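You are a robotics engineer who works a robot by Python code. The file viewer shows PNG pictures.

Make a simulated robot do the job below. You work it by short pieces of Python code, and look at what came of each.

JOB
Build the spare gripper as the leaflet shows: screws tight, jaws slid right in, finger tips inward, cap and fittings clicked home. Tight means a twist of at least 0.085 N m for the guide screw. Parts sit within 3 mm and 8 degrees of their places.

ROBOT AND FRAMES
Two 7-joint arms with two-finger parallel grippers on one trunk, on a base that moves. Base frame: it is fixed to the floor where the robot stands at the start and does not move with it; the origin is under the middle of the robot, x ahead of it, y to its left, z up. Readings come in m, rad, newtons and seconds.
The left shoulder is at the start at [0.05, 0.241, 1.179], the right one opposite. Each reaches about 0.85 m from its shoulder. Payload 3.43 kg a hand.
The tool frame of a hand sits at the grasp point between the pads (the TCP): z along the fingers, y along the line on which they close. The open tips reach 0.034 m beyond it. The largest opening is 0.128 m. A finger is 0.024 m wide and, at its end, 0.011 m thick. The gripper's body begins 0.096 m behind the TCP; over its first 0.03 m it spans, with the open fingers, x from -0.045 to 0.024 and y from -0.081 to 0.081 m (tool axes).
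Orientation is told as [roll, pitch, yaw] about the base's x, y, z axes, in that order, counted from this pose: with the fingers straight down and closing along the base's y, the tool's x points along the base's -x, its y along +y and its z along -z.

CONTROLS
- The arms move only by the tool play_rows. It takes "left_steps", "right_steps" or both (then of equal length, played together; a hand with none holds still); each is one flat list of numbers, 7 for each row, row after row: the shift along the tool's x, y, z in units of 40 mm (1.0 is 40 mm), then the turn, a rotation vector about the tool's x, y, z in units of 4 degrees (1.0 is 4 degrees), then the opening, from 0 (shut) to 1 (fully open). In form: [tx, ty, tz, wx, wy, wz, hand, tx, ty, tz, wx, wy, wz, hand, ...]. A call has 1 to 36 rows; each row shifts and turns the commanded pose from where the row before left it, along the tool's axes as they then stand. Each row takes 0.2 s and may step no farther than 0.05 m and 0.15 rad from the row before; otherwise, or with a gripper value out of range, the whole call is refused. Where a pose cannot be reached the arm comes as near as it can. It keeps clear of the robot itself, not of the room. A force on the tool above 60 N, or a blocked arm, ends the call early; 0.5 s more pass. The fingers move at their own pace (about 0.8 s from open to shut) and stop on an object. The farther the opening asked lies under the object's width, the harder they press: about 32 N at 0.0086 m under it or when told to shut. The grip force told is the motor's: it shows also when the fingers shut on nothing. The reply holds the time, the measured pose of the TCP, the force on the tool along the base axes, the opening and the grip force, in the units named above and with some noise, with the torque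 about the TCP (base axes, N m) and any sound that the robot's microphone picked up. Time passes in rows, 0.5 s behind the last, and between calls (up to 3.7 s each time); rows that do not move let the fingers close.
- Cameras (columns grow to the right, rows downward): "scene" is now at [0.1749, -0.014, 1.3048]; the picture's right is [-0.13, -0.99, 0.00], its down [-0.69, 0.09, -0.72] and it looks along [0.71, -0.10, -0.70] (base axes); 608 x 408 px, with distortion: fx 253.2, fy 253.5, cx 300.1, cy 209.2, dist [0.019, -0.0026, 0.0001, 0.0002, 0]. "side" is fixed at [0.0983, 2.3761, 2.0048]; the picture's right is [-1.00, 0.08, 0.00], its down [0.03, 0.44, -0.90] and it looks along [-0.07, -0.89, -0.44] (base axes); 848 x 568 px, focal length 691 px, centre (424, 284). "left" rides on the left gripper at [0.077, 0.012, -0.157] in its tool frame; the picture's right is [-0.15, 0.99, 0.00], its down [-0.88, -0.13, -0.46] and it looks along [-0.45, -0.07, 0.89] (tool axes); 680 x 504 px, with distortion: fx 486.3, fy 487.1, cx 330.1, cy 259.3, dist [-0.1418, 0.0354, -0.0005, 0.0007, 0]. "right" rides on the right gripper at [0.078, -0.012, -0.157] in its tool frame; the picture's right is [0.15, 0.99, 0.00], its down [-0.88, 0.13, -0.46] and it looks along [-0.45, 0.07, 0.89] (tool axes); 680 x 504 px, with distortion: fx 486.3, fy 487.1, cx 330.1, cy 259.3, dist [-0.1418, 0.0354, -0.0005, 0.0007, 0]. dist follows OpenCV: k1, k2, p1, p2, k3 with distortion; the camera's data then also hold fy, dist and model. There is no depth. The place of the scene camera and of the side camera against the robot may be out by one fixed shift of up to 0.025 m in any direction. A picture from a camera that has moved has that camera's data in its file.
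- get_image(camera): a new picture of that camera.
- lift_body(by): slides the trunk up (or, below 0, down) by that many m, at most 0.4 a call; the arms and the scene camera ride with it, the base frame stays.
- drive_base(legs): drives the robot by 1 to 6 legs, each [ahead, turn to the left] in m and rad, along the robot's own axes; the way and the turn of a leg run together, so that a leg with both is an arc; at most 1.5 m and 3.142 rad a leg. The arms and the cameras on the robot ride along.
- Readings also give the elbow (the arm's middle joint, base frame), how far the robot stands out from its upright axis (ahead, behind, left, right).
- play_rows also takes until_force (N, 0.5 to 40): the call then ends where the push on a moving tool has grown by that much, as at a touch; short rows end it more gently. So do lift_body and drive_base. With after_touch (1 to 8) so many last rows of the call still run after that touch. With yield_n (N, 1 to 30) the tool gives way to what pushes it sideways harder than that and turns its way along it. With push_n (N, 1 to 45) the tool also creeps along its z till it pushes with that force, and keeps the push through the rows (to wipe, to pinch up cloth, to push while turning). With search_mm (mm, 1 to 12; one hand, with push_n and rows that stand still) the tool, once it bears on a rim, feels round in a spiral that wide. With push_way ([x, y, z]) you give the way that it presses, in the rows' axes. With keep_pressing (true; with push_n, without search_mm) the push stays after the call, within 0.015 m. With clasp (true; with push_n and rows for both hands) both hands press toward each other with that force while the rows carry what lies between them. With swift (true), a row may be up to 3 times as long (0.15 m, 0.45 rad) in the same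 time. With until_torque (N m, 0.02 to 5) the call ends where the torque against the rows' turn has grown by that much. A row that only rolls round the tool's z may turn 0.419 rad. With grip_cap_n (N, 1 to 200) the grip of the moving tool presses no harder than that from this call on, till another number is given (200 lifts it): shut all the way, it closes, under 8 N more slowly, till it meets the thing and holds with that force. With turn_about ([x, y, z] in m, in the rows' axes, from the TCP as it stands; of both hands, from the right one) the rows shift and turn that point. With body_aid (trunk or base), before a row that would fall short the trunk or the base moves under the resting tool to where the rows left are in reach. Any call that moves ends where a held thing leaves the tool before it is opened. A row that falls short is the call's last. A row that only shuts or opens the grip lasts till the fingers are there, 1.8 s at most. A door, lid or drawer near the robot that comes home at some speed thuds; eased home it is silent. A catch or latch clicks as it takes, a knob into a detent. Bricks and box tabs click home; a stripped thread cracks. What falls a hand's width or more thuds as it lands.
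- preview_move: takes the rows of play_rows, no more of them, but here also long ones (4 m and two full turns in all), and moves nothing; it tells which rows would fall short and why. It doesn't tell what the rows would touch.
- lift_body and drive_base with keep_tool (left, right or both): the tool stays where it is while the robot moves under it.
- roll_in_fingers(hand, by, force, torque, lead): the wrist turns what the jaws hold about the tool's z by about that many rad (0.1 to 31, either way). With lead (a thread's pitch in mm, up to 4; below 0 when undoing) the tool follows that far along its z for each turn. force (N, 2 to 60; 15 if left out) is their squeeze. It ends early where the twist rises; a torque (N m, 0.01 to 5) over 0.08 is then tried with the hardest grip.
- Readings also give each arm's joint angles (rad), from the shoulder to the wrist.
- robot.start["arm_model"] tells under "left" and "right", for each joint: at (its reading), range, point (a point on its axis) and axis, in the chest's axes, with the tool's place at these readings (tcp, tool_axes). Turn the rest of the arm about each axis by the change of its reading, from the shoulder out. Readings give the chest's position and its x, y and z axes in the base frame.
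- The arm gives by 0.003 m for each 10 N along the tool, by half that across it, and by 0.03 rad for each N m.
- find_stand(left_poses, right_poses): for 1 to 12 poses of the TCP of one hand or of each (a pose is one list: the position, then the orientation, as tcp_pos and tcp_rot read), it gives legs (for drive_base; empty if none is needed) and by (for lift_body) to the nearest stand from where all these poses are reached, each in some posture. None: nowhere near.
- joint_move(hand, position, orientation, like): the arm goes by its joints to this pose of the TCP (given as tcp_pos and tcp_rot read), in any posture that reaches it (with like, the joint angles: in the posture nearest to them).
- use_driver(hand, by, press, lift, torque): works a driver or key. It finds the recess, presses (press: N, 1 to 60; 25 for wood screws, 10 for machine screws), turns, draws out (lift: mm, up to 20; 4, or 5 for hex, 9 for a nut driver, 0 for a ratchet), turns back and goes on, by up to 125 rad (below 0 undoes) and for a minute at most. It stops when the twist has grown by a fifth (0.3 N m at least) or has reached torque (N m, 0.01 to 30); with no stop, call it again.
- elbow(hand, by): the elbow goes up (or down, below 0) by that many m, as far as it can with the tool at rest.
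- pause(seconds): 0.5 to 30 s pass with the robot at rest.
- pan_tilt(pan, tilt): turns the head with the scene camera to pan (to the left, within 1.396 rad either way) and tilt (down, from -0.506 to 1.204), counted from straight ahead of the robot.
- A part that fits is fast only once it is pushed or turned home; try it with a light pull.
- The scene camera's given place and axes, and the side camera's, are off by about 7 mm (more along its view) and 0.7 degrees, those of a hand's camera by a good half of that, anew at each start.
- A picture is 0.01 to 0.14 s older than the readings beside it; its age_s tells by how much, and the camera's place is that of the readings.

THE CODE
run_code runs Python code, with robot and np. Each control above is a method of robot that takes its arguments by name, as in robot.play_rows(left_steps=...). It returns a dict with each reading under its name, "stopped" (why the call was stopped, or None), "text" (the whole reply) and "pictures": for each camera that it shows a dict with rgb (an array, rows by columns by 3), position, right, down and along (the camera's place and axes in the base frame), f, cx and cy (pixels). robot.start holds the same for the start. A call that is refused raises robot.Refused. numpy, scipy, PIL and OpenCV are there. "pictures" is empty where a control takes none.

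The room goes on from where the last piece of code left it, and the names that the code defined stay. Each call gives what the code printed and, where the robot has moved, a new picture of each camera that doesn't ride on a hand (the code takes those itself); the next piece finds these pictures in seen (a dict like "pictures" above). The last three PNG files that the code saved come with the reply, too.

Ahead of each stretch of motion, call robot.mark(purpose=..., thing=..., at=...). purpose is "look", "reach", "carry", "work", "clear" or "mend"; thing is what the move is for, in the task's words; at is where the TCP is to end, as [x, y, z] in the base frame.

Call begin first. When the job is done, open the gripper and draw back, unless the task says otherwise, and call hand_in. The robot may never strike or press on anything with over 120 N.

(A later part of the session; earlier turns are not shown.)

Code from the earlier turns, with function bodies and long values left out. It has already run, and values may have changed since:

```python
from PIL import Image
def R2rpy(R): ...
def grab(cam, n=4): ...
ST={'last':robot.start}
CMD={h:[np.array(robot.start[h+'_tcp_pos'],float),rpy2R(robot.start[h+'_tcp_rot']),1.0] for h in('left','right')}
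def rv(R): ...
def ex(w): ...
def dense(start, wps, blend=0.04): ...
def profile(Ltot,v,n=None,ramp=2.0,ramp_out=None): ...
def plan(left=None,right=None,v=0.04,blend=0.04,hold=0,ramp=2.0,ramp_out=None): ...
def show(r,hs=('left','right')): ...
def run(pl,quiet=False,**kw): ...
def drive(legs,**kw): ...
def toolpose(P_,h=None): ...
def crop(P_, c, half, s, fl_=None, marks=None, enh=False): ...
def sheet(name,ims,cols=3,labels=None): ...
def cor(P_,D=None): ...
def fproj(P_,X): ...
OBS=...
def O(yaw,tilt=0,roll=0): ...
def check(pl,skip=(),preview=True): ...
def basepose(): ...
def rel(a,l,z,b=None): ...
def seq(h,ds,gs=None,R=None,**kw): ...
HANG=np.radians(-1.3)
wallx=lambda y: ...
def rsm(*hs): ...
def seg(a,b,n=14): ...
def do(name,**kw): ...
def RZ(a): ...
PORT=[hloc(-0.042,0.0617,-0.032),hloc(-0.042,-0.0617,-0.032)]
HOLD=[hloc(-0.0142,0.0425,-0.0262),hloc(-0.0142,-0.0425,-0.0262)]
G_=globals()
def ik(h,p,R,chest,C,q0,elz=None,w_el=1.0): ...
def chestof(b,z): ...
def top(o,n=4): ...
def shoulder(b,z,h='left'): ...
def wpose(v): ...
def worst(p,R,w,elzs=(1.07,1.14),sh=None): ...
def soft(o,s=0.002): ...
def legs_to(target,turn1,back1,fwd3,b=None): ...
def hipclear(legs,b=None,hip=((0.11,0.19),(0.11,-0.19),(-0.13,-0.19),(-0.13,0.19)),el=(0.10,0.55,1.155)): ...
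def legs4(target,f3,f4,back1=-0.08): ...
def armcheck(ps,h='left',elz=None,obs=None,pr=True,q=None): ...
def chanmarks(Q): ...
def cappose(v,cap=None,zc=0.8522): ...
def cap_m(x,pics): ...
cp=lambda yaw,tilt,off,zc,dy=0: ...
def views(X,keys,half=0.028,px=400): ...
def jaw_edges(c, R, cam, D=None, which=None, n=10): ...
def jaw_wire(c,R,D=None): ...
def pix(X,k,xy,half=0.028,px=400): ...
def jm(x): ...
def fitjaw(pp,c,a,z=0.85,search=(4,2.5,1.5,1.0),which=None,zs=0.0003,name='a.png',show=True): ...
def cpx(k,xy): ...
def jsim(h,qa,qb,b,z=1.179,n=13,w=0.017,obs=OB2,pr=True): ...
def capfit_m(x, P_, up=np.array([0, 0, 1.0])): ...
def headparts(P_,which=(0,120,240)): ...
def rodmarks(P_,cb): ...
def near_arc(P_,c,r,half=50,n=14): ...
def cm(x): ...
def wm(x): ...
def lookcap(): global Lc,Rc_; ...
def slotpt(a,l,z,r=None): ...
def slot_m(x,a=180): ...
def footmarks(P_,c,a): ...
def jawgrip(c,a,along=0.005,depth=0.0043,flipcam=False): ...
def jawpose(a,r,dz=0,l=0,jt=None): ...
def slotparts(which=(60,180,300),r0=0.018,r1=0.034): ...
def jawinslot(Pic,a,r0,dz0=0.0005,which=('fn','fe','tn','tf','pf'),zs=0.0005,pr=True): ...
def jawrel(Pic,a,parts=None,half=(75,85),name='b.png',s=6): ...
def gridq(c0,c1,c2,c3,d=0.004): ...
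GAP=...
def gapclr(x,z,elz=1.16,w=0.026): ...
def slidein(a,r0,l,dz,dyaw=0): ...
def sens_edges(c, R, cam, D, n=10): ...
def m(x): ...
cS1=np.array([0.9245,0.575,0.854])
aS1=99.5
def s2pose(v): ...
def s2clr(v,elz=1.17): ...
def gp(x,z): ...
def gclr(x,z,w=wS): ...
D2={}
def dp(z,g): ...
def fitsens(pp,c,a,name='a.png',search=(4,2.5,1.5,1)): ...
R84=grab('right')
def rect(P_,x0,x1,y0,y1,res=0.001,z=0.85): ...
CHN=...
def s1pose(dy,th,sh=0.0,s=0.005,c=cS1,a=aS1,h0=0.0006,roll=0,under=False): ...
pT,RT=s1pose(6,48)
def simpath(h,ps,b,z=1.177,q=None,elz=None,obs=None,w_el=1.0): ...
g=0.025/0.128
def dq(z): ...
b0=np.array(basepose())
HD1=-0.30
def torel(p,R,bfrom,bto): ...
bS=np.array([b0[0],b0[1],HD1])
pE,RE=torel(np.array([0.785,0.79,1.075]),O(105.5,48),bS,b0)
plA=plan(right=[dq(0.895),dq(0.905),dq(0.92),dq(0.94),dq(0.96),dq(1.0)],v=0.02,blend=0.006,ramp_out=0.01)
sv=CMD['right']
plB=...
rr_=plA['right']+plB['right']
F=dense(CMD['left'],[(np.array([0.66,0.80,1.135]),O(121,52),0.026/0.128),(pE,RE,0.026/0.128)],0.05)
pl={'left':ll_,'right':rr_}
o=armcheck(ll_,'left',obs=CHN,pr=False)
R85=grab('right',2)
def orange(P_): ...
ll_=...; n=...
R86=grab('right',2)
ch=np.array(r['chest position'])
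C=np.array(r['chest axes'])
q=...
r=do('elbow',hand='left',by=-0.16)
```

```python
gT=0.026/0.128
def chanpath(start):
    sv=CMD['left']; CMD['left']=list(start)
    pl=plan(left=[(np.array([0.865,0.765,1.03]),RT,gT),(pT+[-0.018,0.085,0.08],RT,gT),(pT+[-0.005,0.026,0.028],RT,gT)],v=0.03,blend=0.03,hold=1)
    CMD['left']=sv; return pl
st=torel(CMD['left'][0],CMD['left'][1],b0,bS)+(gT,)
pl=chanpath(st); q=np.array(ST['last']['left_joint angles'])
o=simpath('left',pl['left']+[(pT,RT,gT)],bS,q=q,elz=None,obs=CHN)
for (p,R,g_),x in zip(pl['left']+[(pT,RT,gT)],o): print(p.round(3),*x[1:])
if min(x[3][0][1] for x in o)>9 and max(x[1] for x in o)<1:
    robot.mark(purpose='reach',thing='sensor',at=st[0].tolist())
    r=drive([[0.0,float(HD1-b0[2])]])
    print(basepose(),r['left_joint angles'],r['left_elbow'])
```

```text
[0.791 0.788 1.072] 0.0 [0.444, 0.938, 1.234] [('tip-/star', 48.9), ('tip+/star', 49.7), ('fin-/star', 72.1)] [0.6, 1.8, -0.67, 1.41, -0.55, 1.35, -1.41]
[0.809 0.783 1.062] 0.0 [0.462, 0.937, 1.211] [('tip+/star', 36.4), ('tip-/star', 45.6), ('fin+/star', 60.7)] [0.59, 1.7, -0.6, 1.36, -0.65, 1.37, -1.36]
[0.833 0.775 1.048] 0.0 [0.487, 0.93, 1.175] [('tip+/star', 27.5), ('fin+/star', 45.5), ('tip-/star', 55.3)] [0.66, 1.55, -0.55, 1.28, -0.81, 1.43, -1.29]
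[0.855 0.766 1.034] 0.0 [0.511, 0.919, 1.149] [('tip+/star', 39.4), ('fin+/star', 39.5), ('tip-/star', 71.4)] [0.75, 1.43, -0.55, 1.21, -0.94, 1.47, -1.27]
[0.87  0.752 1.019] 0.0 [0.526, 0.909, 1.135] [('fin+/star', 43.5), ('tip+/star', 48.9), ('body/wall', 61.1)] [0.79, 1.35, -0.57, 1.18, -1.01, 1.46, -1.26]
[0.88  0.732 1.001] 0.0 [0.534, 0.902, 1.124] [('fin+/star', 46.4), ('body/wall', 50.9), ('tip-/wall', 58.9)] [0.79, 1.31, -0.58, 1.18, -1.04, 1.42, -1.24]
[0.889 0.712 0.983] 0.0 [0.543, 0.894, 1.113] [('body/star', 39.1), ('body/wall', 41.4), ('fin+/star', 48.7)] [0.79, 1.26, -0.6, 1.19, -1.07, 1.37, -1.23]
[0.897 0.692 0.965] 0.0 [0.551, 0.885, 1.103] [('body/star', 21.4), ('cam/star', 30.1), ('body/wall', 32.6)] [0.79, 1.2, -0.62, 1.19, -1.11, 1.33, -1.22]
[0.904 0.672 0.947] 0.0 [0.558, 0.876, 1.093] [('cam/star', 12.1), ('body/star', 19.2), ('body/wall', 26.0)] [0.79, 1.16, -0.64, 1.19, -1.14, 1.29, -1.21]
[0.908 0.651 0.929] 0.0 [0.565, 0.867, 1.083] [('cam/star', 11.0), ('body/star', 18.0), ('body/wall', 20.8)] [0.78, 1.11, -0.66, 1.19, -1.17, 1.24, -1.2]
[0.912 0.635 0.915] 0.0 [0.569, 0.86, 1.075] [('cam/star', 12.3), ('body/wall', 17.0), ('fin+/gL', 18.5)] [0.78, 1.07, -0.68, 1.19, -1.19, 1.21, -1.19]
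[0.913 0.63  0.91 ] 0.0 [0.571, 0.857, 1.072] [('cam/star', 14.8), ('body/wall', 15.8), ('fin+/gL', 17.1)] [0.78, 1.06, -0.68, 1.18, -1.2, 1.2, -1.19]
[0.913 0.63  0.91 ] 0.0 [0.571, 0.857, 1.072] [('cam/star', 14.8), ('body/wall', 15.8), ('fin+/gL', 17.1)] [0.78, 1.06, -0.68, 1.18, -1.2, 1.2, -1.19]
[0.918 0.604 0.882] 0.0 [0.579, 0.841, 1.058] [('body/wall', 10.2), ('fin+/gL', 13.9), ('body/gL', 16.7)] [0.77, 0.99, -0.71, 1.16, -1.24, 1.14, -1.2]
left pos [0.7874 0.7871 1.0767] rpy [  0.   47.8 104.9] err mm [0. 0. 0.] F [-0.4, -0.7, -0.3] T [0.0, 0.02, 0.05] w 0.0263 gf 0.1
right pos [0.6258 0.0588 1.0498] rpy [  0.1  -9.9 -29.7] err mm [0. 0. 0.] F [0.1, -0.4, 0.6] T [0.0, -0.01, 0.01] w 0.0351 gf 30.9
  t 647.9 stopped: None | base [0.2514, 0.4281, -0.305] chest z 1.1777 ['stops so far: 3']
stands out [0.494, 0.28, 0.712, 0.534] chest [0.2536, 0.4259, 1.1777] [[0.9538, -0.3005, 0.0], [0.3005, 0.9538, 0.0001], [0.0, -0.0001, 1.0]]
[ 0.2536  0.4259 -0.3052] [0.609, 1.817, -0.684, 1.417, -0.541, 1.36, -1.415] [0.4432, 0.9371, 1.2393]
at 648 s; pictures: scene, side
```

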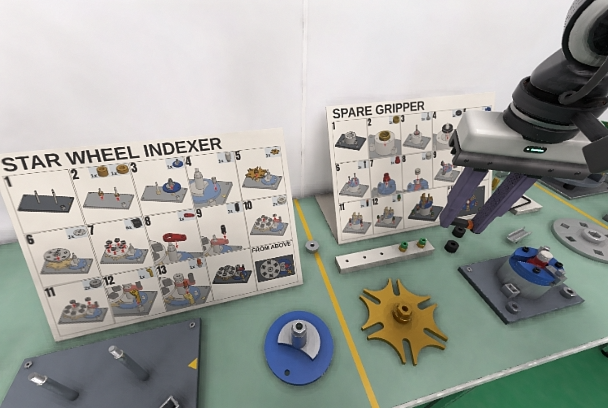

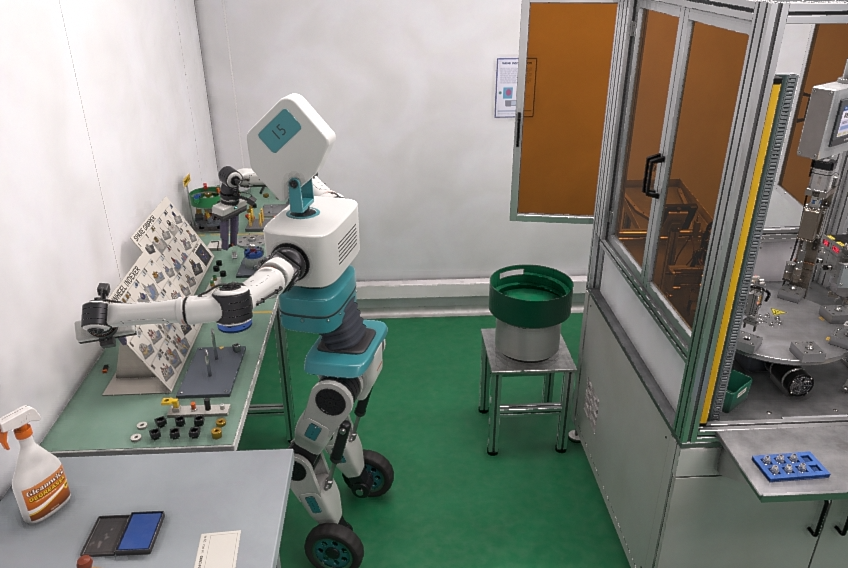

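```python
rsm('left'); rsm('right'); CMD['right'][2]=0.025/0.128
mid=np.array([0.904,0.70,0.945])
pl=plan(left=[(np.array([0.872,0.772,1.015]),RT,gT),(mid,RT,gT)],v=0.03,blend=0.03,hold=1)
o=armcheck(pl['left']+[(mid*0.5+0.5*np.array([0.914,0.625,0.9]),RT,gT),(np.array([0.914,0.625,0.9]),RT,gT)],'left',elz=1.12,obs=CHN,pr=False); print([x[3][0] for x in o])
ok=check(pl)
if ok and min(x[3][0][1] for x in o)>12:
    robot.mark(purpose='reach',thing='sensor',at=pT.tolist())
    r=run(pl); print(r['left_joint angles'],r['left_elbow'])
    L87=grab('left'); G_['L87']=L87
    c,a=fitsens([cor(L87)],cS1,aS1,name='b.png')
    Q=cor(L87)
    marks=[fproj(Q,seg((0.878,0.6245,0.85),(0.818,0.6245,1.056),30)),fproj(Q,seg((0.702,0.711,0.85),(0.85,0.711,1.114),30)),fproj(Q,seg((wallx(0.3),0.3,0.85),(wallx(0.75),0.75,0.85),30))]
    marks=[m_[m_[:,0]>-1000] for m_ in marks]; marks=[m_ for m_ in marks if len(m_)>1]
    Image.fromarray(crop(L87,(340,252),(340,252),2,marks=marks)[0]).save('a.png')
    print(toolpose(L87)[0],CMD['left'][0])
```

```text
[('tip-/star', 46.7), ('tip+/star', 37.3), ('tip+/star', 31.3), ('tip+/star', 43.7), ('fin+/star', 53.8), ('body/wall', 51.4), ('body/wall', 42.9), ('body/wall', 34.5), ('body/wall', 28.2), ('body/wall', 26.1), ('body/wall', 26.1), ('cam/star', 14.9), ('body/wall', 14.5)]
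left 11 rows; min clearance [(22.3, 'wall', 0, 9), (22.3, 'wall', 0, 10), (24.7, 'wall', 0, 8)]
every row is in reach
left pos [0.904  0.7003 0.9456] rpy [  0.2  47.8 105.3] err mm [0.  0.3 0.6] F [0.1, -0.5, 0.7] T [0.0, -0.02, 0.0] w 0.0263 gf 0.1
  t 650.3 stopped: None | base [0.2514, 0.4281, -0.305] chest z 1.1777 ["left joints allow a turn about the tool's z of: [1.745, -4.363]", 'stops so far: 3']
[0.737, 1.148, -0.534, 1.105, -1.166, 1.367, -1.279] [0.5559, 0.8742, 1.0887]
fit [0.92463, 0.57577, 0.17478] sd(mm) [0.07 0.12 0.53] n 43 med px 0.21
sensor [0.9246 0.5758 0.854 ] 100.1
[0.9033 0.7002 0.945 ] [0.904 0.7   0.945]
at 650 s; pictures: scene, side, b.png, a.png
```

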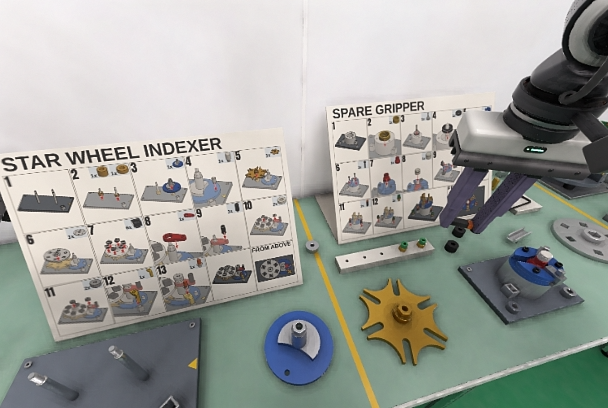

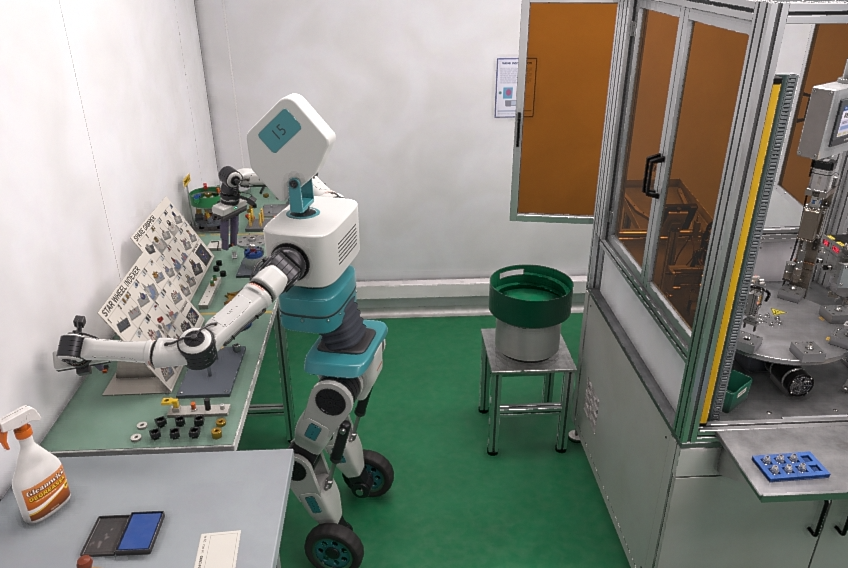

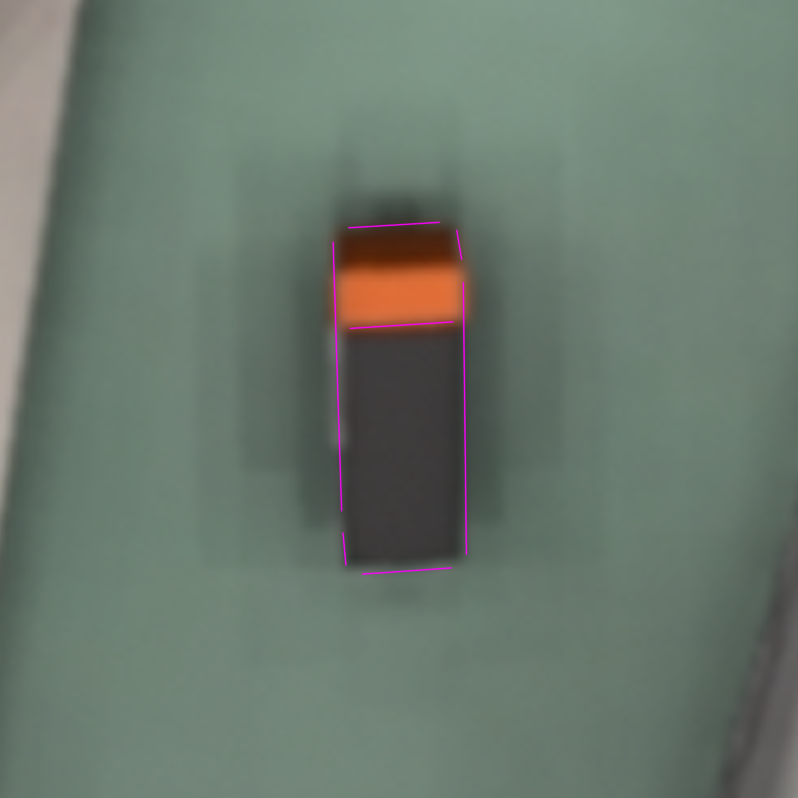

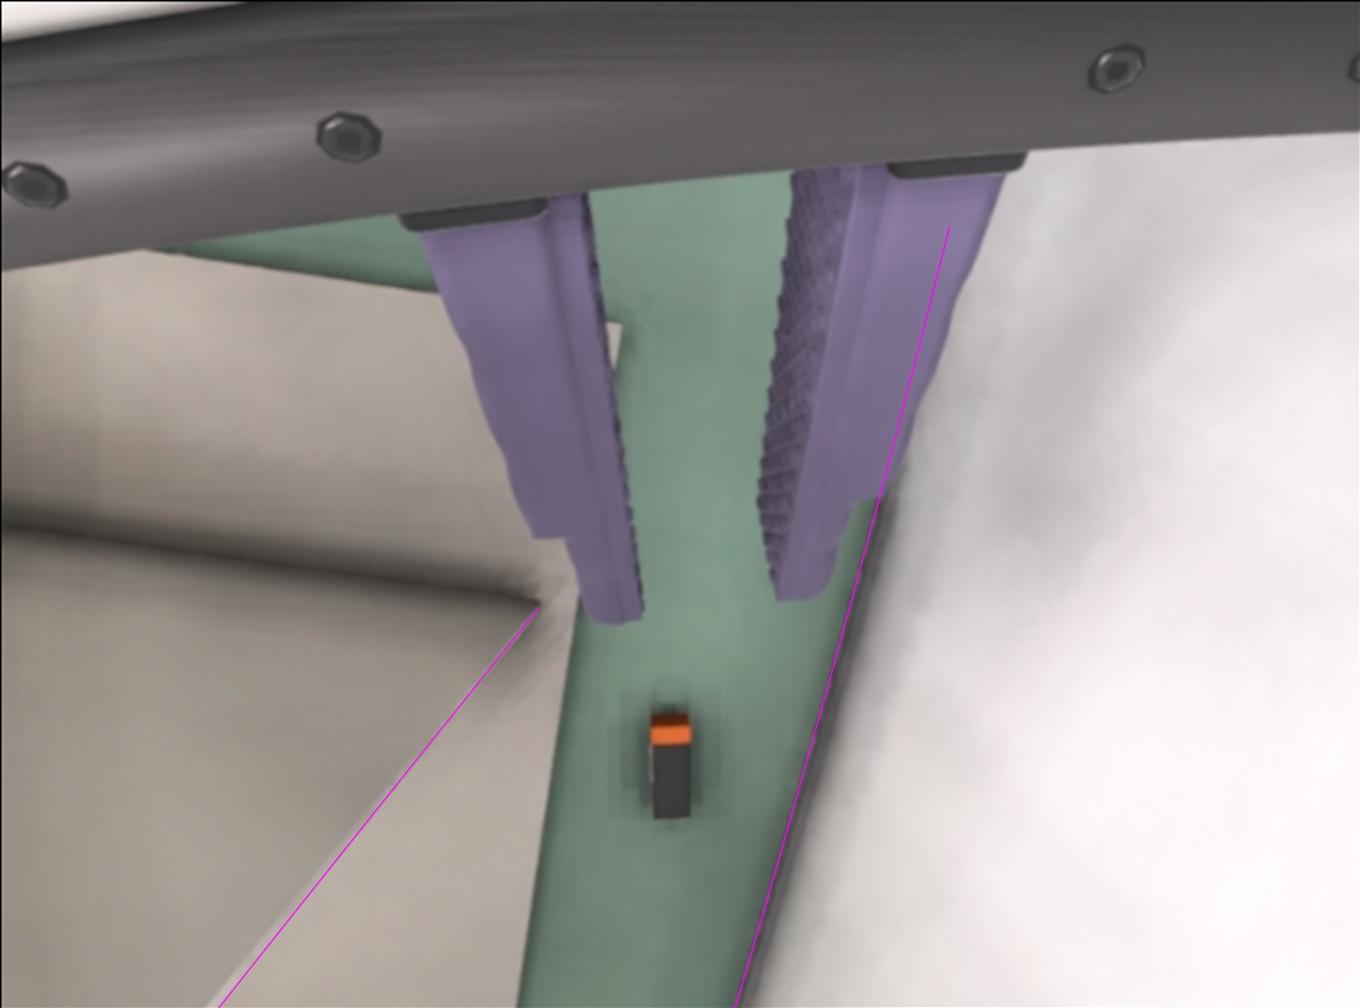

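```python
c=np.array([0.9246,0.5761,0.854]); a=100.0
off=CMD['left'][0]-toolpose(L87)[0]
pT,RT=s1pose(5.5,48,s=0.0065,c=c,a=a); pT=pT+off
pl=plan(left=[(np.array([0.911,0.655,0.915]),RT,gT),(pT+[-0.001,0.008,0.014],RT,gT),(pT+[0,0,0.003],RT,gT)],v=0.02,blend=0.015,hold=1)
o=armcheck(pl['left'],'left',elz=1.07,obs=CHN,pr=False); print([x[3][0] for x in o])
if min(x[3][0][1] for x in o)>9:
    r=run(pl); print(r['left_joint angles'],r['left_elbow'])
    L88=grab('left'); G_['L88']=L88
    c,a=fitsens([cor(L88)],c,a,name='b.png')
    p,R=toolpose(L88); print('sensor in tool',((c-p)@R).round(4),'tool',p.round(4),np.degrees(R2rpy(R)).round(1),CMD['left'][0])
    print('orange end in tool',((c+RZ(np.radians(a))@[0.0175,0,0]-p)@R).round(4),'corner z',(p+R@[-0.012,0,0.034]).round(4))
```

```text
[('cam/star', 25.2), ('cam/star', 19.2), ('cam/star', 16.7), ('cam/star', 14.4), ('body/wall', 14.5), ('body/wall', 11.4), ('body/wall', 9.7), ('body/wall', 9.3), ('body/wall', 9.3)]
left pos [0.9189 0.604  0.8842] rpy [  0.2  47.8 105.3] err mm [ 0.2  0.6 -1. ] F [-0.2, -0.1, 0.5] T [-0.02, -0.03, 0.04] w 0.0263 gf 0.1
  t 652.2 stopped: None | base [0.2514, 0.4281, -0.305] chest z 1.1777 ["left joints allow a turn about the tool's z of: [1.745, -4.189]", 'stops so far: 3']
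[0.737, 0.965, -0.623, 1.148, -1.293, 1.183, -1.189] [0.5815, 0.8356, 1.0511]
fit [0.92336, 0.5756, 0.17463] sd(mm) [0.06 0.09 0.4 ] n 36 med px 0.23
sensor [0.9234 0.5756 0.854 ] 100.1
sensor in tool [-0.003   0.0019  0.0407] tool [0.9178 0.6034 0.8834] [  0.1  48.  105.4] [0.9187 0.6034 0.8852]
orange end in tool [-0.0146  0.0003  0.0278] corner z [0.9223 0.5867 0.8518]
at 652 s; pictures: scene, side, b.png
```

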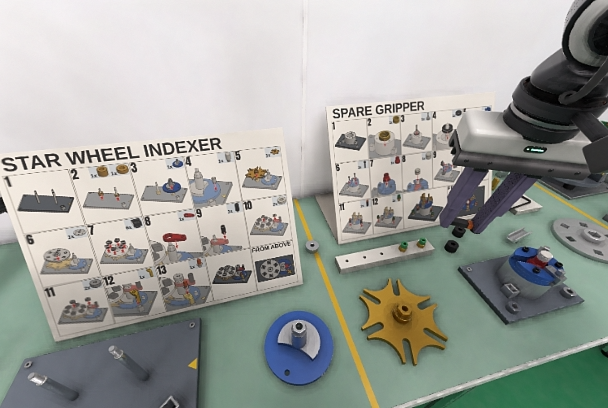

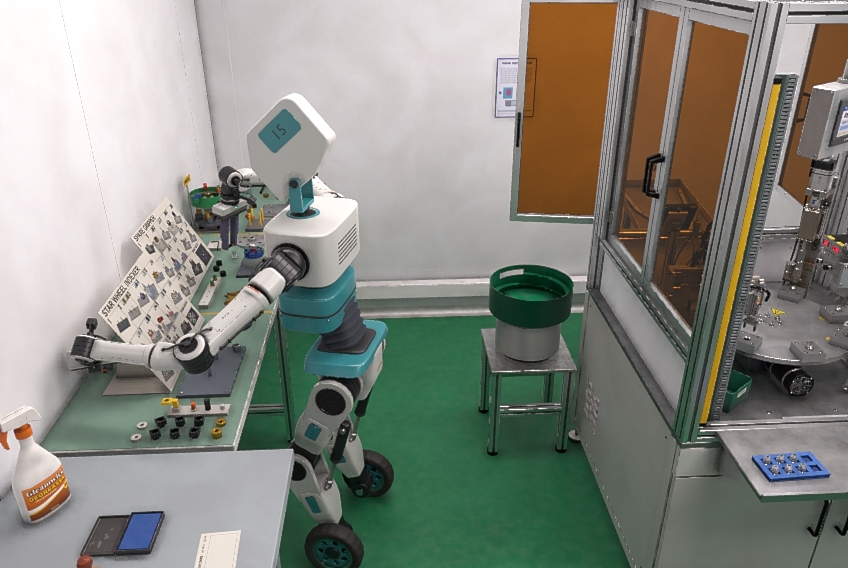

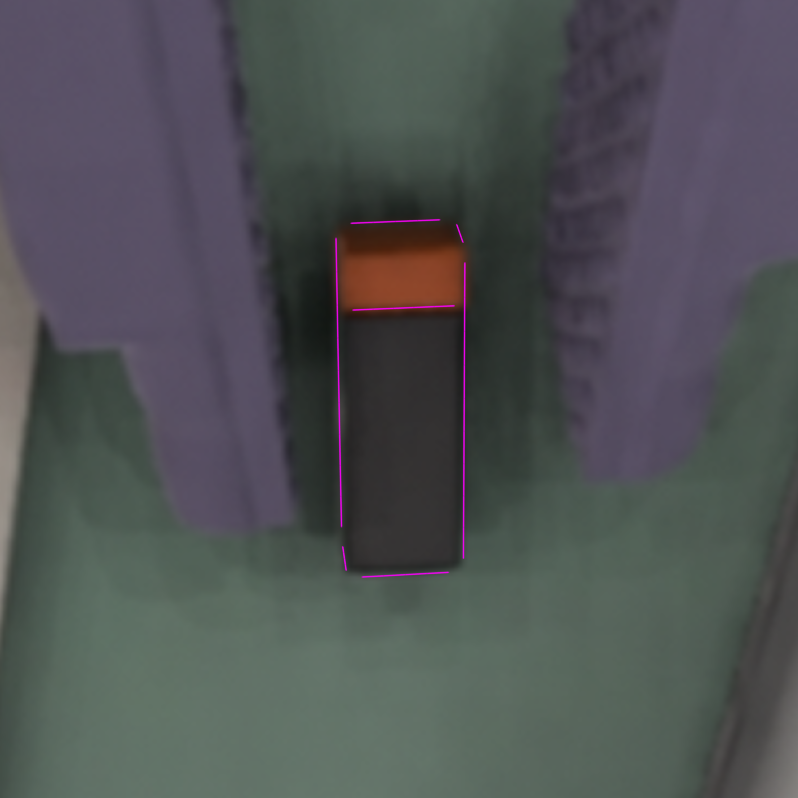

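```python
pb=CMD['left'][0].copy(); Rb=CMD['left'][1].copy(); dl=RT[:,1]*0.0008
robot.mark(purpose='reach',thing='sensor',at=(pb+dl+[0,0,-0.004]).tolist())
r=seq('left',[dl*min(1,k/2)+[0,0,-0.0008*k] for k in range(1,9)],gs=[0.022/0.128]*8,until_force=2)
L89=grab('left',3); G_['L89']=L89; p,R=toolpose(L89); print('tool',p.round(4),'corner z',(p+R@[-0.012,0,0.034]).round(4)); print(r['text'][-300:])
```

```text
left pos [0.9189 0.604  0.8816] rpy [  0.1  47.8 105.3] err mm [0.9 0.8 2.8] F [0.6, 0.1, 0.5] T [-0.01, -0.02, -0.01] w 0.0218 gf 0.3
  t 654.7 stopped: stopped in row 8 (left hand): the force on the tool changed by as much as was asked; the commanded pose now lies on the row's line, as far along as the tool got | base [0.2514, 0.4281, -0.305] chest z 1.1777 ["left joints allow a turn about the tool's z of: [1.745, -4.189]", 'stops so far: 3', "stopped in row 8 (left hand): the force on the tool changed by as much as was asked; the commanded pose now lies on the row's line, as far along as the tool got"]
tool [0.9166 0.6023 0.8821] corner z [0.9211 0.5857 0.8504]
 1.1777]
chest axes: [[0.9537, -0.3008, 0.0], [0.3008, 0.9537, 0.0001], [-0.0001, 0.0, 1.0]]
head pan, tilt: [0.019, 0.721]
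stops so far: 3
stopped in row 8 (left hand): the force on the tool changed by as much as was asked; the commanded pose now lies on the row's line, as far along as the tool got
at 655 s; pictures: scene, side
```

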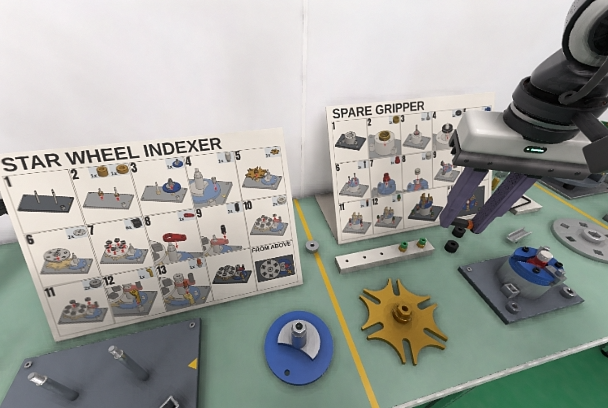

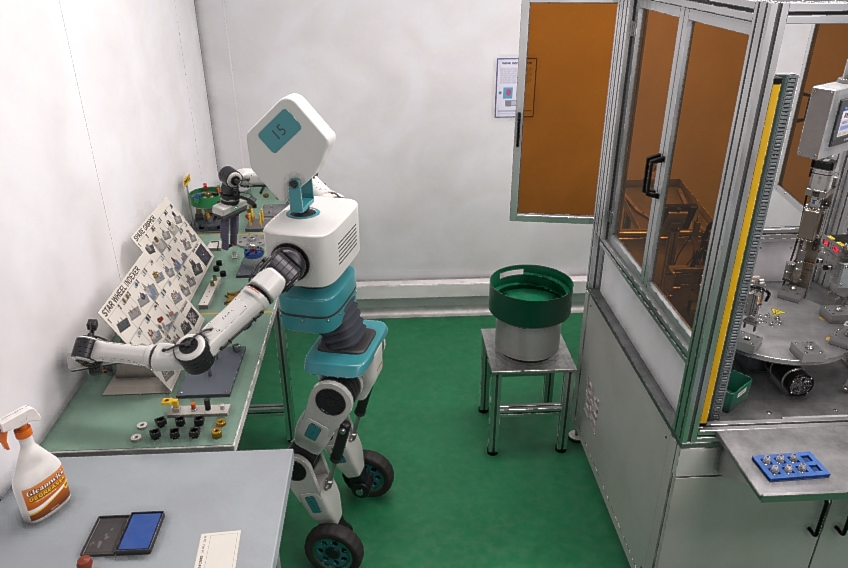

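```python
CMD['left'][1]=Rb; CMD['left'][0]=np.array([(pb+dl)[0],(pb+dl)[1],0.8822]); CMD['left'][2]=0.022/0.128
d=np.array([0,0,0.0002])
r=seq('left',[d]*6,gs=[0.017/0.128,0.013/0.128,0,0,0,0])
L90=grab('left'); G_['L90']=L90
c,a=fitsens([cor(L90)],c,104,name='b.png')
p,R=toolpose(L90); print('sensor in tool',((c-p)@R).round(4),'tool',p.round(4),np.degrees(R2rpy(R)).round(1))
S1T=((c-p)@R,R.T@RZ(np.radians(a))); print(S1T)
```

```text
left pos [0.9188 0.604  0.8818] rpy [  0.1  47.8 105.3] err mm [ 0.8  0.8 -0.6] F [-0.1, -0.4, 1.0] T [-0.01, -0.01, -0.01] w 0.0111 gf 31.9
  t 656.5 stopped: None | base [0.2514, 0.4281, -0.305] chest z 1.1777 ["left joints allow a turn about the tool's z of: [1.745, -4.189]", 'stops so far: 3']
fit [0.92632, 0.56808, 0.18608] sd(mm) [0.09 0.21 0.57] n 17 med px 0.15
sensor [0.9263 0.5681 0.854 ] 106.6
sensor in tool [ 0.0029 -0.0004  0.0453] tool [0.9165 0.6022 0.8822] [  0.   47.9 105.3]
(array([ 0.0029, -0.0004,  0.0453]), array([[-0.6702,  0.0155,  0.742 ],
       [ 0.0233,  0.9997,  0.0002],
       [-0.7418,  0.0174, -0.6704]]))
at 657 s; pictures: scene, side, b.png
```

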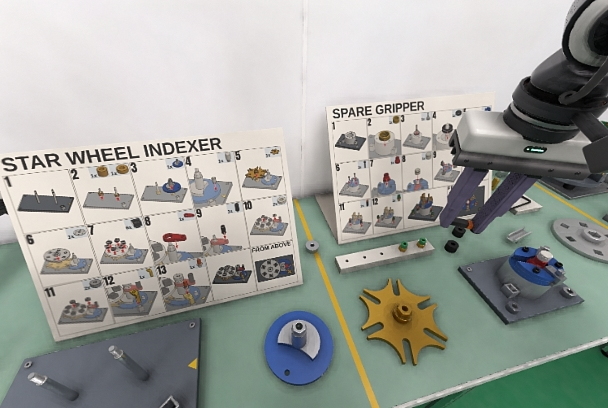

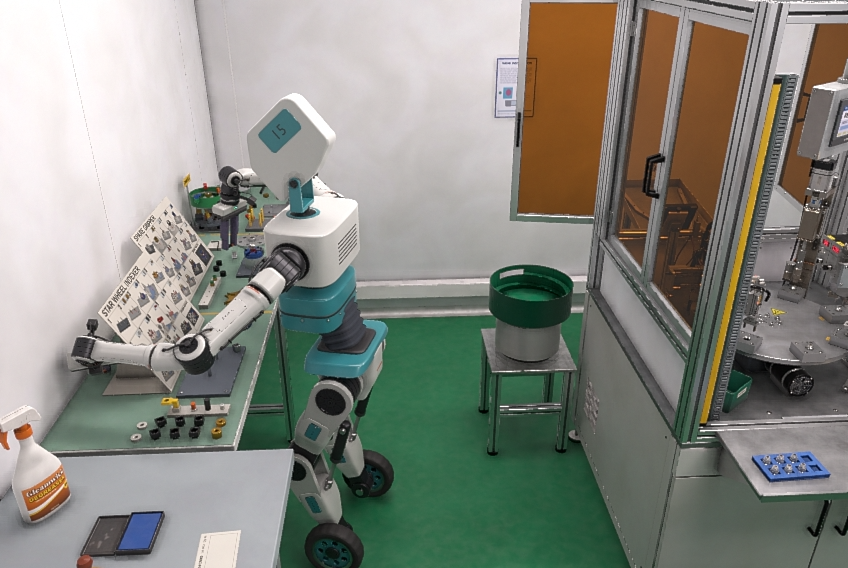

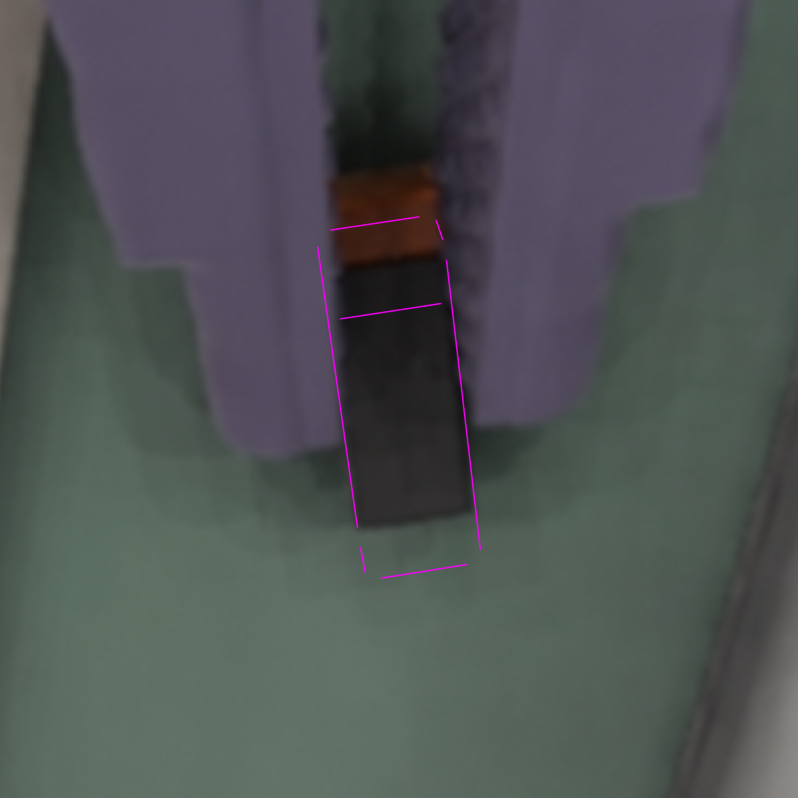

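```python
c,a=fitsens([cor(L90)],c+RZ(np.radians(106))@[0.0055,0,0],105.5,name='b.png',search=(2,1.5,1))
p,R=toolpose(L90); S1T=((c-p)@R,R.T@RZ(np.radians(105.3))); print(S1T, 'corner from orange end',((c+RZ(np.radians(a))@[0.0175,0,0])-(p+R@[-0.012,0,0.034]))@RZ(np.radians(a)))
# candidate last stand
def reach(h,p,R,b,z=1.177,q0=None,elz=None):
    ch,C=chestof(b,z); q0=np.array([0.8,1.0,-0.7,1.5,-1.0,1.2,0]) if q0 is None else q0
    bs=None
    for j7 in(-2,0,2):
        qq=q0.copy(); qq[6]=j7; q,F_,e=ik(h,p,R,ch,C,qq,elz); e+=np.linalg.norm(rv(F_['R'].T@R))*0.1
        if bs is None or e<bs[0]-1e-4: bs=(e,q,F_)
    e,q,F_=bs; return round(e*1e3,1),q.round(2).tolist(),F_['pts'][3].round(3).tolist(),round(float(np.linalg.norm(p-R[:,2]*0.236-F_['pts'][1])),3)
def holdpose(i,ST_,dz=0):
    # sensor upright over holder i, its former underside toward the housing
    s=1 if i==0 else -1; Rs_=RZ(HANG)@np.array([[0,0,1],[s,0,0],[0,s,0]]).T.astype(float)
    if np.linalg.det(Rs_)<0: Rs_[:,1]*=-1
    R=Rs_@ST_[1].T; c=HOLD[i]+[0,0,0.0175+dz]; return c-R@ST_[0],R
print(HOLD)
for b in((0.235,-0.28,0.3),(0.24,-0.32,0.35),(0.24,-0.30,0.2)):
    print(b,'leg dist',round(np.hypot(b[0]-0.5,b[1]+0.113),3))
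    p,R=holdpose(0,S1T,-0.015); print(' hold0 L',reach('left',p,R,b),p.round(3),R.round(2).tolist())
    print(' fit L',reach('left',np.array([0.707,0.055,0.915]),O(0),b)); print(' port1 L',reach('left',PORT[1]+[0,0,0.05],O(0),b))
    print(' jawR',reach('right',np.array([0.9025,-0.43,0.90]),O(-90),b)); print(' jawR up',reach('right',np.array([0.89,-0.42,0.97]),O(-90),b))
    print(' fingA',reach('right',np.array([0.69,-0.76,0.90]),O(-90),b))
    print(' slot60',reach('right',*jawpose(60,0.056),b)); print(' peg180',reach('right',jawpose(180,0.03)[0]+[0,0,0.03],O(178.7),b))
    p,R=holdpose(1,S1T,-0.015); print(' hold1 R top',reach('right',p,R@ex([0,0,np.pi]),b),'under',reach('right',p,R,b))
```

```text
fit [0.92486, 0.57352, 0.18446] sd(mm) [0.07 0.07 0.44] n 29 med px 0.2
sensor [0.9249 0.5735 0.854 ] 105.7
(array([-0.0009, -0.0005,  0.0411]), array([[-0.6704,  0.0001,  0.742 ],
       [ 0.0003,  1.    ,  0.0002],
       [-0.742 ,  0.0004, -0.6704]])) corner from orange end [ 0.0048 -0.0004  0.0035]
[array([ 0.5668, -0.0742,  0.8798]), array([ 0.5648, -0.1592,  0.8798])]
(0.235, -0.28, 0.3) leg dist 0.313
 hold0 L (np.float64(0.0), [0.97, 0.94, -1.09, 1.85, -1.25, 1.3, 2.0], [0.301, 0.243, 1.072], 0.399) [ 0.568 -0.046  0.912] [[0.02, 1.0, -0.01], [0.74, -0.02, -0.67], [-0.67, 0.0, -0.74]]
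 fit L (np.float64(0.0), [1.36, 0.52, -1.31, 1.33, -1.78, 1.67, -2.66], [0.433, 0.176, 1.124], 0.504)
 port1 L (np.float64(0.0), [1.31, 0.26, -1.39, 2.03, -1.75, 1.78, -1.71], [0.475, 0.111, 1.101], 0.356)
 jawR (np.float64(0.0), [1.32, 0.65, -1.19, 1.01, -1.86, 1.65, -0.96], [0.646, -0.585, 1.119], 0.554)
 jawR up (np.float64(0.0), [1.42, 0.66, -1.17, 1.09, -1.82, 1.79, -0.89], [0.649, -0.589, 1.146], 0.542)
 fingA (np.float64(0.0), [0.61, 1.86, -0.99, 1.71, -1.37, 1.19, -1.38], [0.411, -0.793, 1.244], 0.43)
 slot60 (np.float64(0.0), [1.5, -0.07, -1.42, 1.36, -1.67, 1.71, -2.44], [0.635, -0.365, 1.159], 0.499)
 peg180 (np.float64(0.0), [1.44, 0.01, -1.29, 1.72, -1.66, 1.87, 2.0], [0.643, -0.388, 1.142], 0.429)
 hold1 R top (np.float64(0.0), [0.39, 0.52, -0.7, 2.36, -2.25, 1.44, -0.1], [0.511, -0.596, 0.928], 0.27) under (np.float64(0.0), [0.84, 0.78, -1.17, 2.36, -2.17, 1.08, -2.96], [0.585, -0.639, 1.027], 0.27)
(0.24, -0.32, 0.35) leg dist 0.332
 hold0 L (np.float64(0.0), [1.0, 0.93, -1.09, 1.75, -1.2, 1.38, 1.88], [0.286, 0.206, 1.076], 0.422) [ 0.568 -0.046  0.912] [[0.02, 1.0, -0.01], [0.74, -0.02, -0.67], [-0.67, 0.0, -0.74]]
 fit L (np.float64(0.0), [1.38, 0.5, -1.33, 1.24, -1.78, 1.66, -2.78], [0.42, 0.142, 1.129], 0.52)
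 port1 L (np.float64(0.0), [1.29, 0.34, -1.37, 2.06, -1.75, 1.79, -1.82], [0.446, 0.102, 1.099], 0.348)
 jawR (np.float64(0.0), [1.29, 0.66, -1.17, 1.08, -1.87, 1.66, -0.86], [0.663, -0.61, 1.115], 0.544)
 jawR up (np.float64(0.0), [1.4, 0.67, -1.15, 1.16, -1.82, 1.8, -0.79], [0.667, -0.612, 1.142], 0.533)
 fingA (np.float64(0.0), [0.62, 1.95, -1.05, 1.86, -1.37, 1.12, -1.27], [0.425, -0.823, 1.262], 0.397)
 slot60 (np.float64(0.0), [1.52, -0.14, -1.43, 1.23, -1.67, 1.69, -2.45], [0.633, -0.365, 1.163], 0.521)
 peg180 (np.float64(0.0), [1.41, -0.07, -1.26, 1.6, -1.73, 1.89, 2.0], [0.642, -0.386, 1.135], 0.453)
 hold1 R top (np.float64(0.0), [0.39, 0.4, -0.72, 2.32, -2.37, 1.5, -0.06], [0.524, -0.588, 0.914], 0.28) under (np.float64(0.0), [0.88, 0.69, -1.23, 2.32, -2.25, 1.11, -2.84], [0.618, -0.633, 1.022], 0.28)
(0.24, -0.3, 0.2) leg dist 0.32
 hold0 L (np.float64(0.0), [0.86, 1.15, -1.01, 1.93, -1.18, 1.26, 1.94], [0.299, 0.239, 1.092], 0.38) [ 0.568 -0.046  0.912] [[0.02, 1.0, -0.01], [0.74, -0.02, -0.67], [-0.67, 0.0, -0.74]]
 fit L (np.float64(0.0), [1.29, 0.72, -1.23, 1.47, -1.8, 1.7, -2.64], [0.436, 0.18, 1.116], 0.479)
 port1 L (np.float64(0.0), [1.25, 0.43, -1.33, 2.17, -1.76, 1.82, -1.66], [0.49, 0.111, 1.09], 0.321)
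 jawR (np.float64(0.0), [1.39, 0.42, -1.29, 0.82, -1.83, 1.61, -1.0], [0.64, -0.576, 1.13], 0.575)
 jawR up (np.float64(0.0), [1.49, 0.44, -1.26, 0.92, -1.8, 1.74, -0.92], [0.642, -0.583, 1.159], 0.564)
 fingA (np.float64(0.0), [0.65, 1.65, -0.84, 1.73, -1.54, 1.38, -1.27], [0.403, -0.829, 1.193], 0.425)
 slot60 (np.float64(0.0), [1.53, -0.28, -1.45, 1.15, -1.66, 1.67, -2.55], [0.603, -0.367, 1.168], 0.534)
 peg180 (np.float64(0.0), [1.46, -0.17, -1.31, 1.55, -1.69, 1.85, 1.91], [0.618, -0.398, 1.148], 0.464)
 hold1 R top (np.float64(0.0), [0.5, 0.37, -0.82, 2.24, -2.28, 1.46, -0.12], [0.505, -0.592, 0.924], 0.301) under (np.float64(0.0), [0.94, 0.6, -1.27, 2.24, -2.15, 1.09, -2.97], [0.583, -0.638, 1.024], 0.301)
at 657 s; pictures: b.png
```

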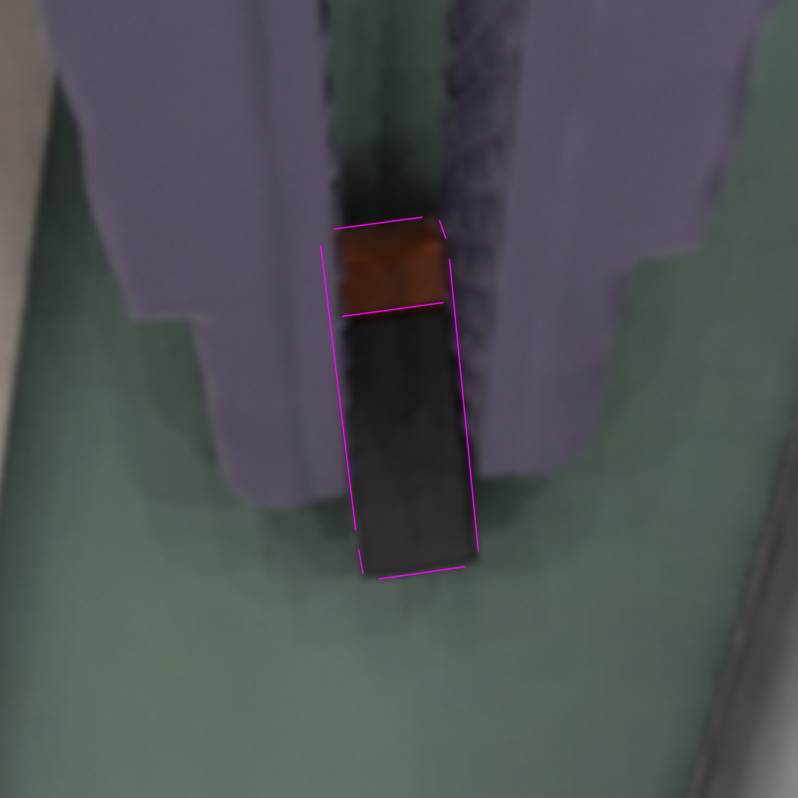

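```python
BR2=np.array([0.235,-0.30,0.3]); bn=np.array(basepose())
p0=CMD['left'][0].copy(); R0_=CMD['left'][1].copy()
pc=rel(0.36,0.13,1.10,bn); yc=np.degrees(HANG)+90-np.degrees(BR2[2])+np.degrees(bn[2]); print(pc,yc)
Z_=lambda a:ex([0,0,np.radians(a)])
plA=plan(left=[(p0+[-0.001,0.004,0.012],R0_,0),(np.array([0.911,0.655,0.917]),R0_,0),(np.array([0.904,0.705,0.947]),R0_,0),(np.array([0.880,0.785,1.01]),R0_,0)],v=0.025,blend=0.02,ramp_out=0.01)
sv=CMD['left']; CMD['left']=list(plA['left'][-1])
plB=plan(left=[(np.array([0.79,0.80,1.075]),O(100,47)@Z_(-20),0),(np.array([0.70,0.70,1.10]),O(85,45)@Z_(-70),0),(np.array([0.66,0.57,1.10]),O(70,43)@Z_(-125),0),(pc,O(yc,42)@Z_(-180),0)],v=0.04,blend=0.04,ramp=0.01,hold=1)
CMD['left']=sv; rows=plA['left']+plB['left']
CHN2=dict(CHN,star=OBS['star'])
o=armcheck(rows,'left',obs=CHN2,pr=False,elz=1.09)
for (p,R,g_),x in zip(rows,o):
    tip=p+R@(S1T[0]+S1T[1]@[-0.0175,0,0]); print(p.round(3),x[1],x[2],x[3][0],'sensor/star',round(np.linalg.norm(OBS['star']-tip,axis=1).min()*1e3),x[4])
check({'left':rows})
```

```text
[0.636  0.4417 1.1   ] 54.005826677105304
[0.918 0.605 0.888] 0.0 [0.584, 0.852, 1.09] ('body/wall', 10.5) sensor/star 195 [0.93, 1.08, -1.01, 1.17, -1.04, 1.04, -1.24]
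[0.916 0.616 0.899] 0.0 [0.579, 0.857, 1.09] ('body/wall', 12.5) sensor/star 188 [0.9, 1.09, -0.94, 1.18, -1.06, 1.09, -1.23]
[0.913 0.637 0.908] 0.0 [0.572, 0.863, 1.09] ('cam/star', 10.9) sensor/star 181 [0.86, 1.12, -0.85, 1.17, -1.08, 1.14, -1.24]
[0.911 0.657 0.919] 0.0 [0.566, 0.868, 1.09] ('cam/star', 11.6) sensor/star 173 [0.82, 1.13, -0.76, 1.15, -1.1, 1.21, -1.26]
[0.908 0.677 0.93 ] 0.0 [0.562, 0.872, 1.09] ('cam/star', 14.8) sensor/star 164 [0.78, 1.15, -0.67, 1.13, -1.12, 1.27, -1.27]
[0.905 0.696 0.942] 0.0 [0.558, 0.875, 1.09] ('body/wall', 25.0) sensor/star 156 [0.75, 1.15, -0.58, 1.11, -1.15, 1.34, -1.28]
[0.901 0.715 0.955] 0.0 [0.554, 0.878, 1.09] ('body/wall', 29.5) sensor/star 145 [0.72, 1.16, -0.48, 1.09, -1.18, 1.41, -1.28]
[0.896 0.732 0.969] 0.0 [0.551, 0.88, 1.09] ('body/wall', 35.1) sensor/star 134 [0.69, 1.16, -0.38, 1.08, -1.21, 1.48, -1.28]
[0.891 0.75  0.982] 0.0 [0.55, 0.882, 1.09] ('body/wall', 40.7) sensor/star 122 [0.68, 1.16, -0.28, 1.06, -1.25, 1.56, -1.29]
[0.885 0.767 0.996] 0.0 [0.55, 0.881, 1.09] ('body/wall', 46.4) sensor/star 111 [0.68, 1.16, -0.19, 1.03, -1.3, 1.64, -1.29]
[0.88  0.785 1.01 ] 0.0 [0.552, 0.88, 1.09] ('body/wall', 52.0) sensor/star 103 [0.69, 1.14, -0.1, 0.99, -1.37, 1.72, -1.3]
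[0.848 0.79  1.033] 0.0 [0.532, 0.893, 1.09] ('tip+/star', 59.1) sensor/star 69 [0.54, 1.19, 0.08, 1.12, -1.34, 1.79, -1.12]
[0.816 0.795 1.056] 0.0 [0.516, 0.903, 1.09] ('tip+/star', 49.5) sensor/star 45 [0.39, 1.22, 0.28, 1.23, -1.3, 1.86, -0.94]
[0.789 0.793 1.073] 0.0 [0.503, 0.91, 1.09] ('tip+/star', 53.6) sensor/star 38 [0.26, 1.23, 0.43, 1.32, -1.26, 1.91, -0.76]
[0.77  0.778 1.081] 0.0 [0.494, 0.914, 1.09] ('tip-/star', 50.1) sensor/star 37 [0.17, 1.24, 0.51, 1.42, -1.21, 1.92, -0.56]
[0.753 0.759 1.085] 0.0 [0.488, 0.916, 1.09] ('tip-/star', 49.5) sensor/star 45 [0.1, 1.24, 0.56, 1.52, -1.17, 1.91, -0.36]
[0.737 0.741 1.09 ] 0.0 [0.483, 0.918, 1.09] ('tip-/star', 59.8) sensor/star 62 [0.05, 1.24, 0.59, 1.6, -1.12, 1.91, -0.16]
[0.72  0.722 1.094] 0.0 [0.48, 0.919, 1.09] ('tip-/star', 76.3) sensor/star 79 [0.02, 1.25, 0.62, 1.68, -1.08, 1.9, 0.03]
[0.705 0.703 1.098] 0.0 [0.479, 0.92, 1.09] ('tip-/star', 91.6) sensor/star 94 [0.0, 1.25, 0.62, 1.75, -1.04, 1.88, 0.23]
[0.695 0.682 1.1  ] 0.0 [0.484, 0.918, 1.09] ('tip-/star', 101.6) sensor/star 103 [0.05, 1.25, 0.56, 1.81, -1.02, 1.87, 0.42]
[0.688 0.661 1.1  ] 0.0 [0.493, 0.914, 1.09] ('tip-/star', 108.1) sensor/star 109 [0.15, 1.24, 0.46, 1.87, -1.01, 1.85, 0.62]
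[0.681 0.639 1.1  ] 0.0 [0.504, 0.909, 1.09] ('cam/star', 102.0) sensor/star 115 [0.26, 1.24, 0.33, 1.91, -1.01, 1.83, 0.81]
[0.674 0.617 1.1  ] 0.0 [0.515, 0.903, 1.09] ('cam/star', 93.4) sensor/star 121 [0.38, 1.22, 0.2, 1.94, -1.01, 1.81, 1.0]
[0.668 0.595 1.1  ] 0.0 [0.528, 0.896, 1.09] ('cam/star', 88.2) sensor/star 128 [0.5, 1.2, 0.07, 1.97, -1.0, 1.79, 1.19]
[0.662 0.573 1.1  ] 0.0 [0.542, 0.887, 1.09] ('cam/star', 85.8) sensor/star 134 [0.61, 1.17, -0.05, 2.0, -1.0, 1.77, 1.37]
[0.657 0.552 1.1  ] 0.0 [0.558, 0.875, 1.09] ('cam/star', 85.9) sensor/star 139 [0.73, 1.13, -0.18, 2.01, -1.02, 1.76, 1.56]
[0.652 0.53  1.1  ] 0.0 [0.576, 0.86, 1.09] ('cam/star', 83.3) sensor/star 144 [0.84, 1.07, -0.3, 2.02, -1.04, 1.76, 1.75]
[0.648 0.508 1.1  ] 0.0 [0.593, 0.843, 1.09] ('cam/star', 81.9) sensor/star 149 [0.93, 1.01, -0.39, 2.01, -1.06, 1.75, 1.94]
[0.644 0.486 1.1  ] 0.0 [0.608, 0.825, 1.09] ('cam/star', 82.7) sensor/star 154 [1.0, 0.94, -0.47, 2.0, -1.07, 1.75, 2.11]
[0.64  0.464 1.1  ] 0.0 [0.622, 0.806, 1.09] ('cam/star', 85.7) sensor/star 159 [1.05, 0.88, -0.54, 1.98, -1.09, 1.74, 2.28]
[0.636 0.442 1.1  ] 0.0 [0.634, 0.786, 1.09] ('cam/star', 90.1) sensor/star 165 [1.09, 0.81, -0.6, 1.95, -1.1, 1.73, 2.44]
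[0.636 0.442 1.1  ] 0.0 [0.634, 0.786, 1.09] ('cam/star', 90.1) sensor/star 165 [1.09, 0.81, -0.6, 1.95, -1.1, 1.73, 2.44]
left 32 rows; min clearance [(7.4, 'wall', 0, 0), (7.7, 'star', 2, 2), (9.9, 'wall', 0, 1)]
every row is in reach
at 657 s; pictures: scene, side
```

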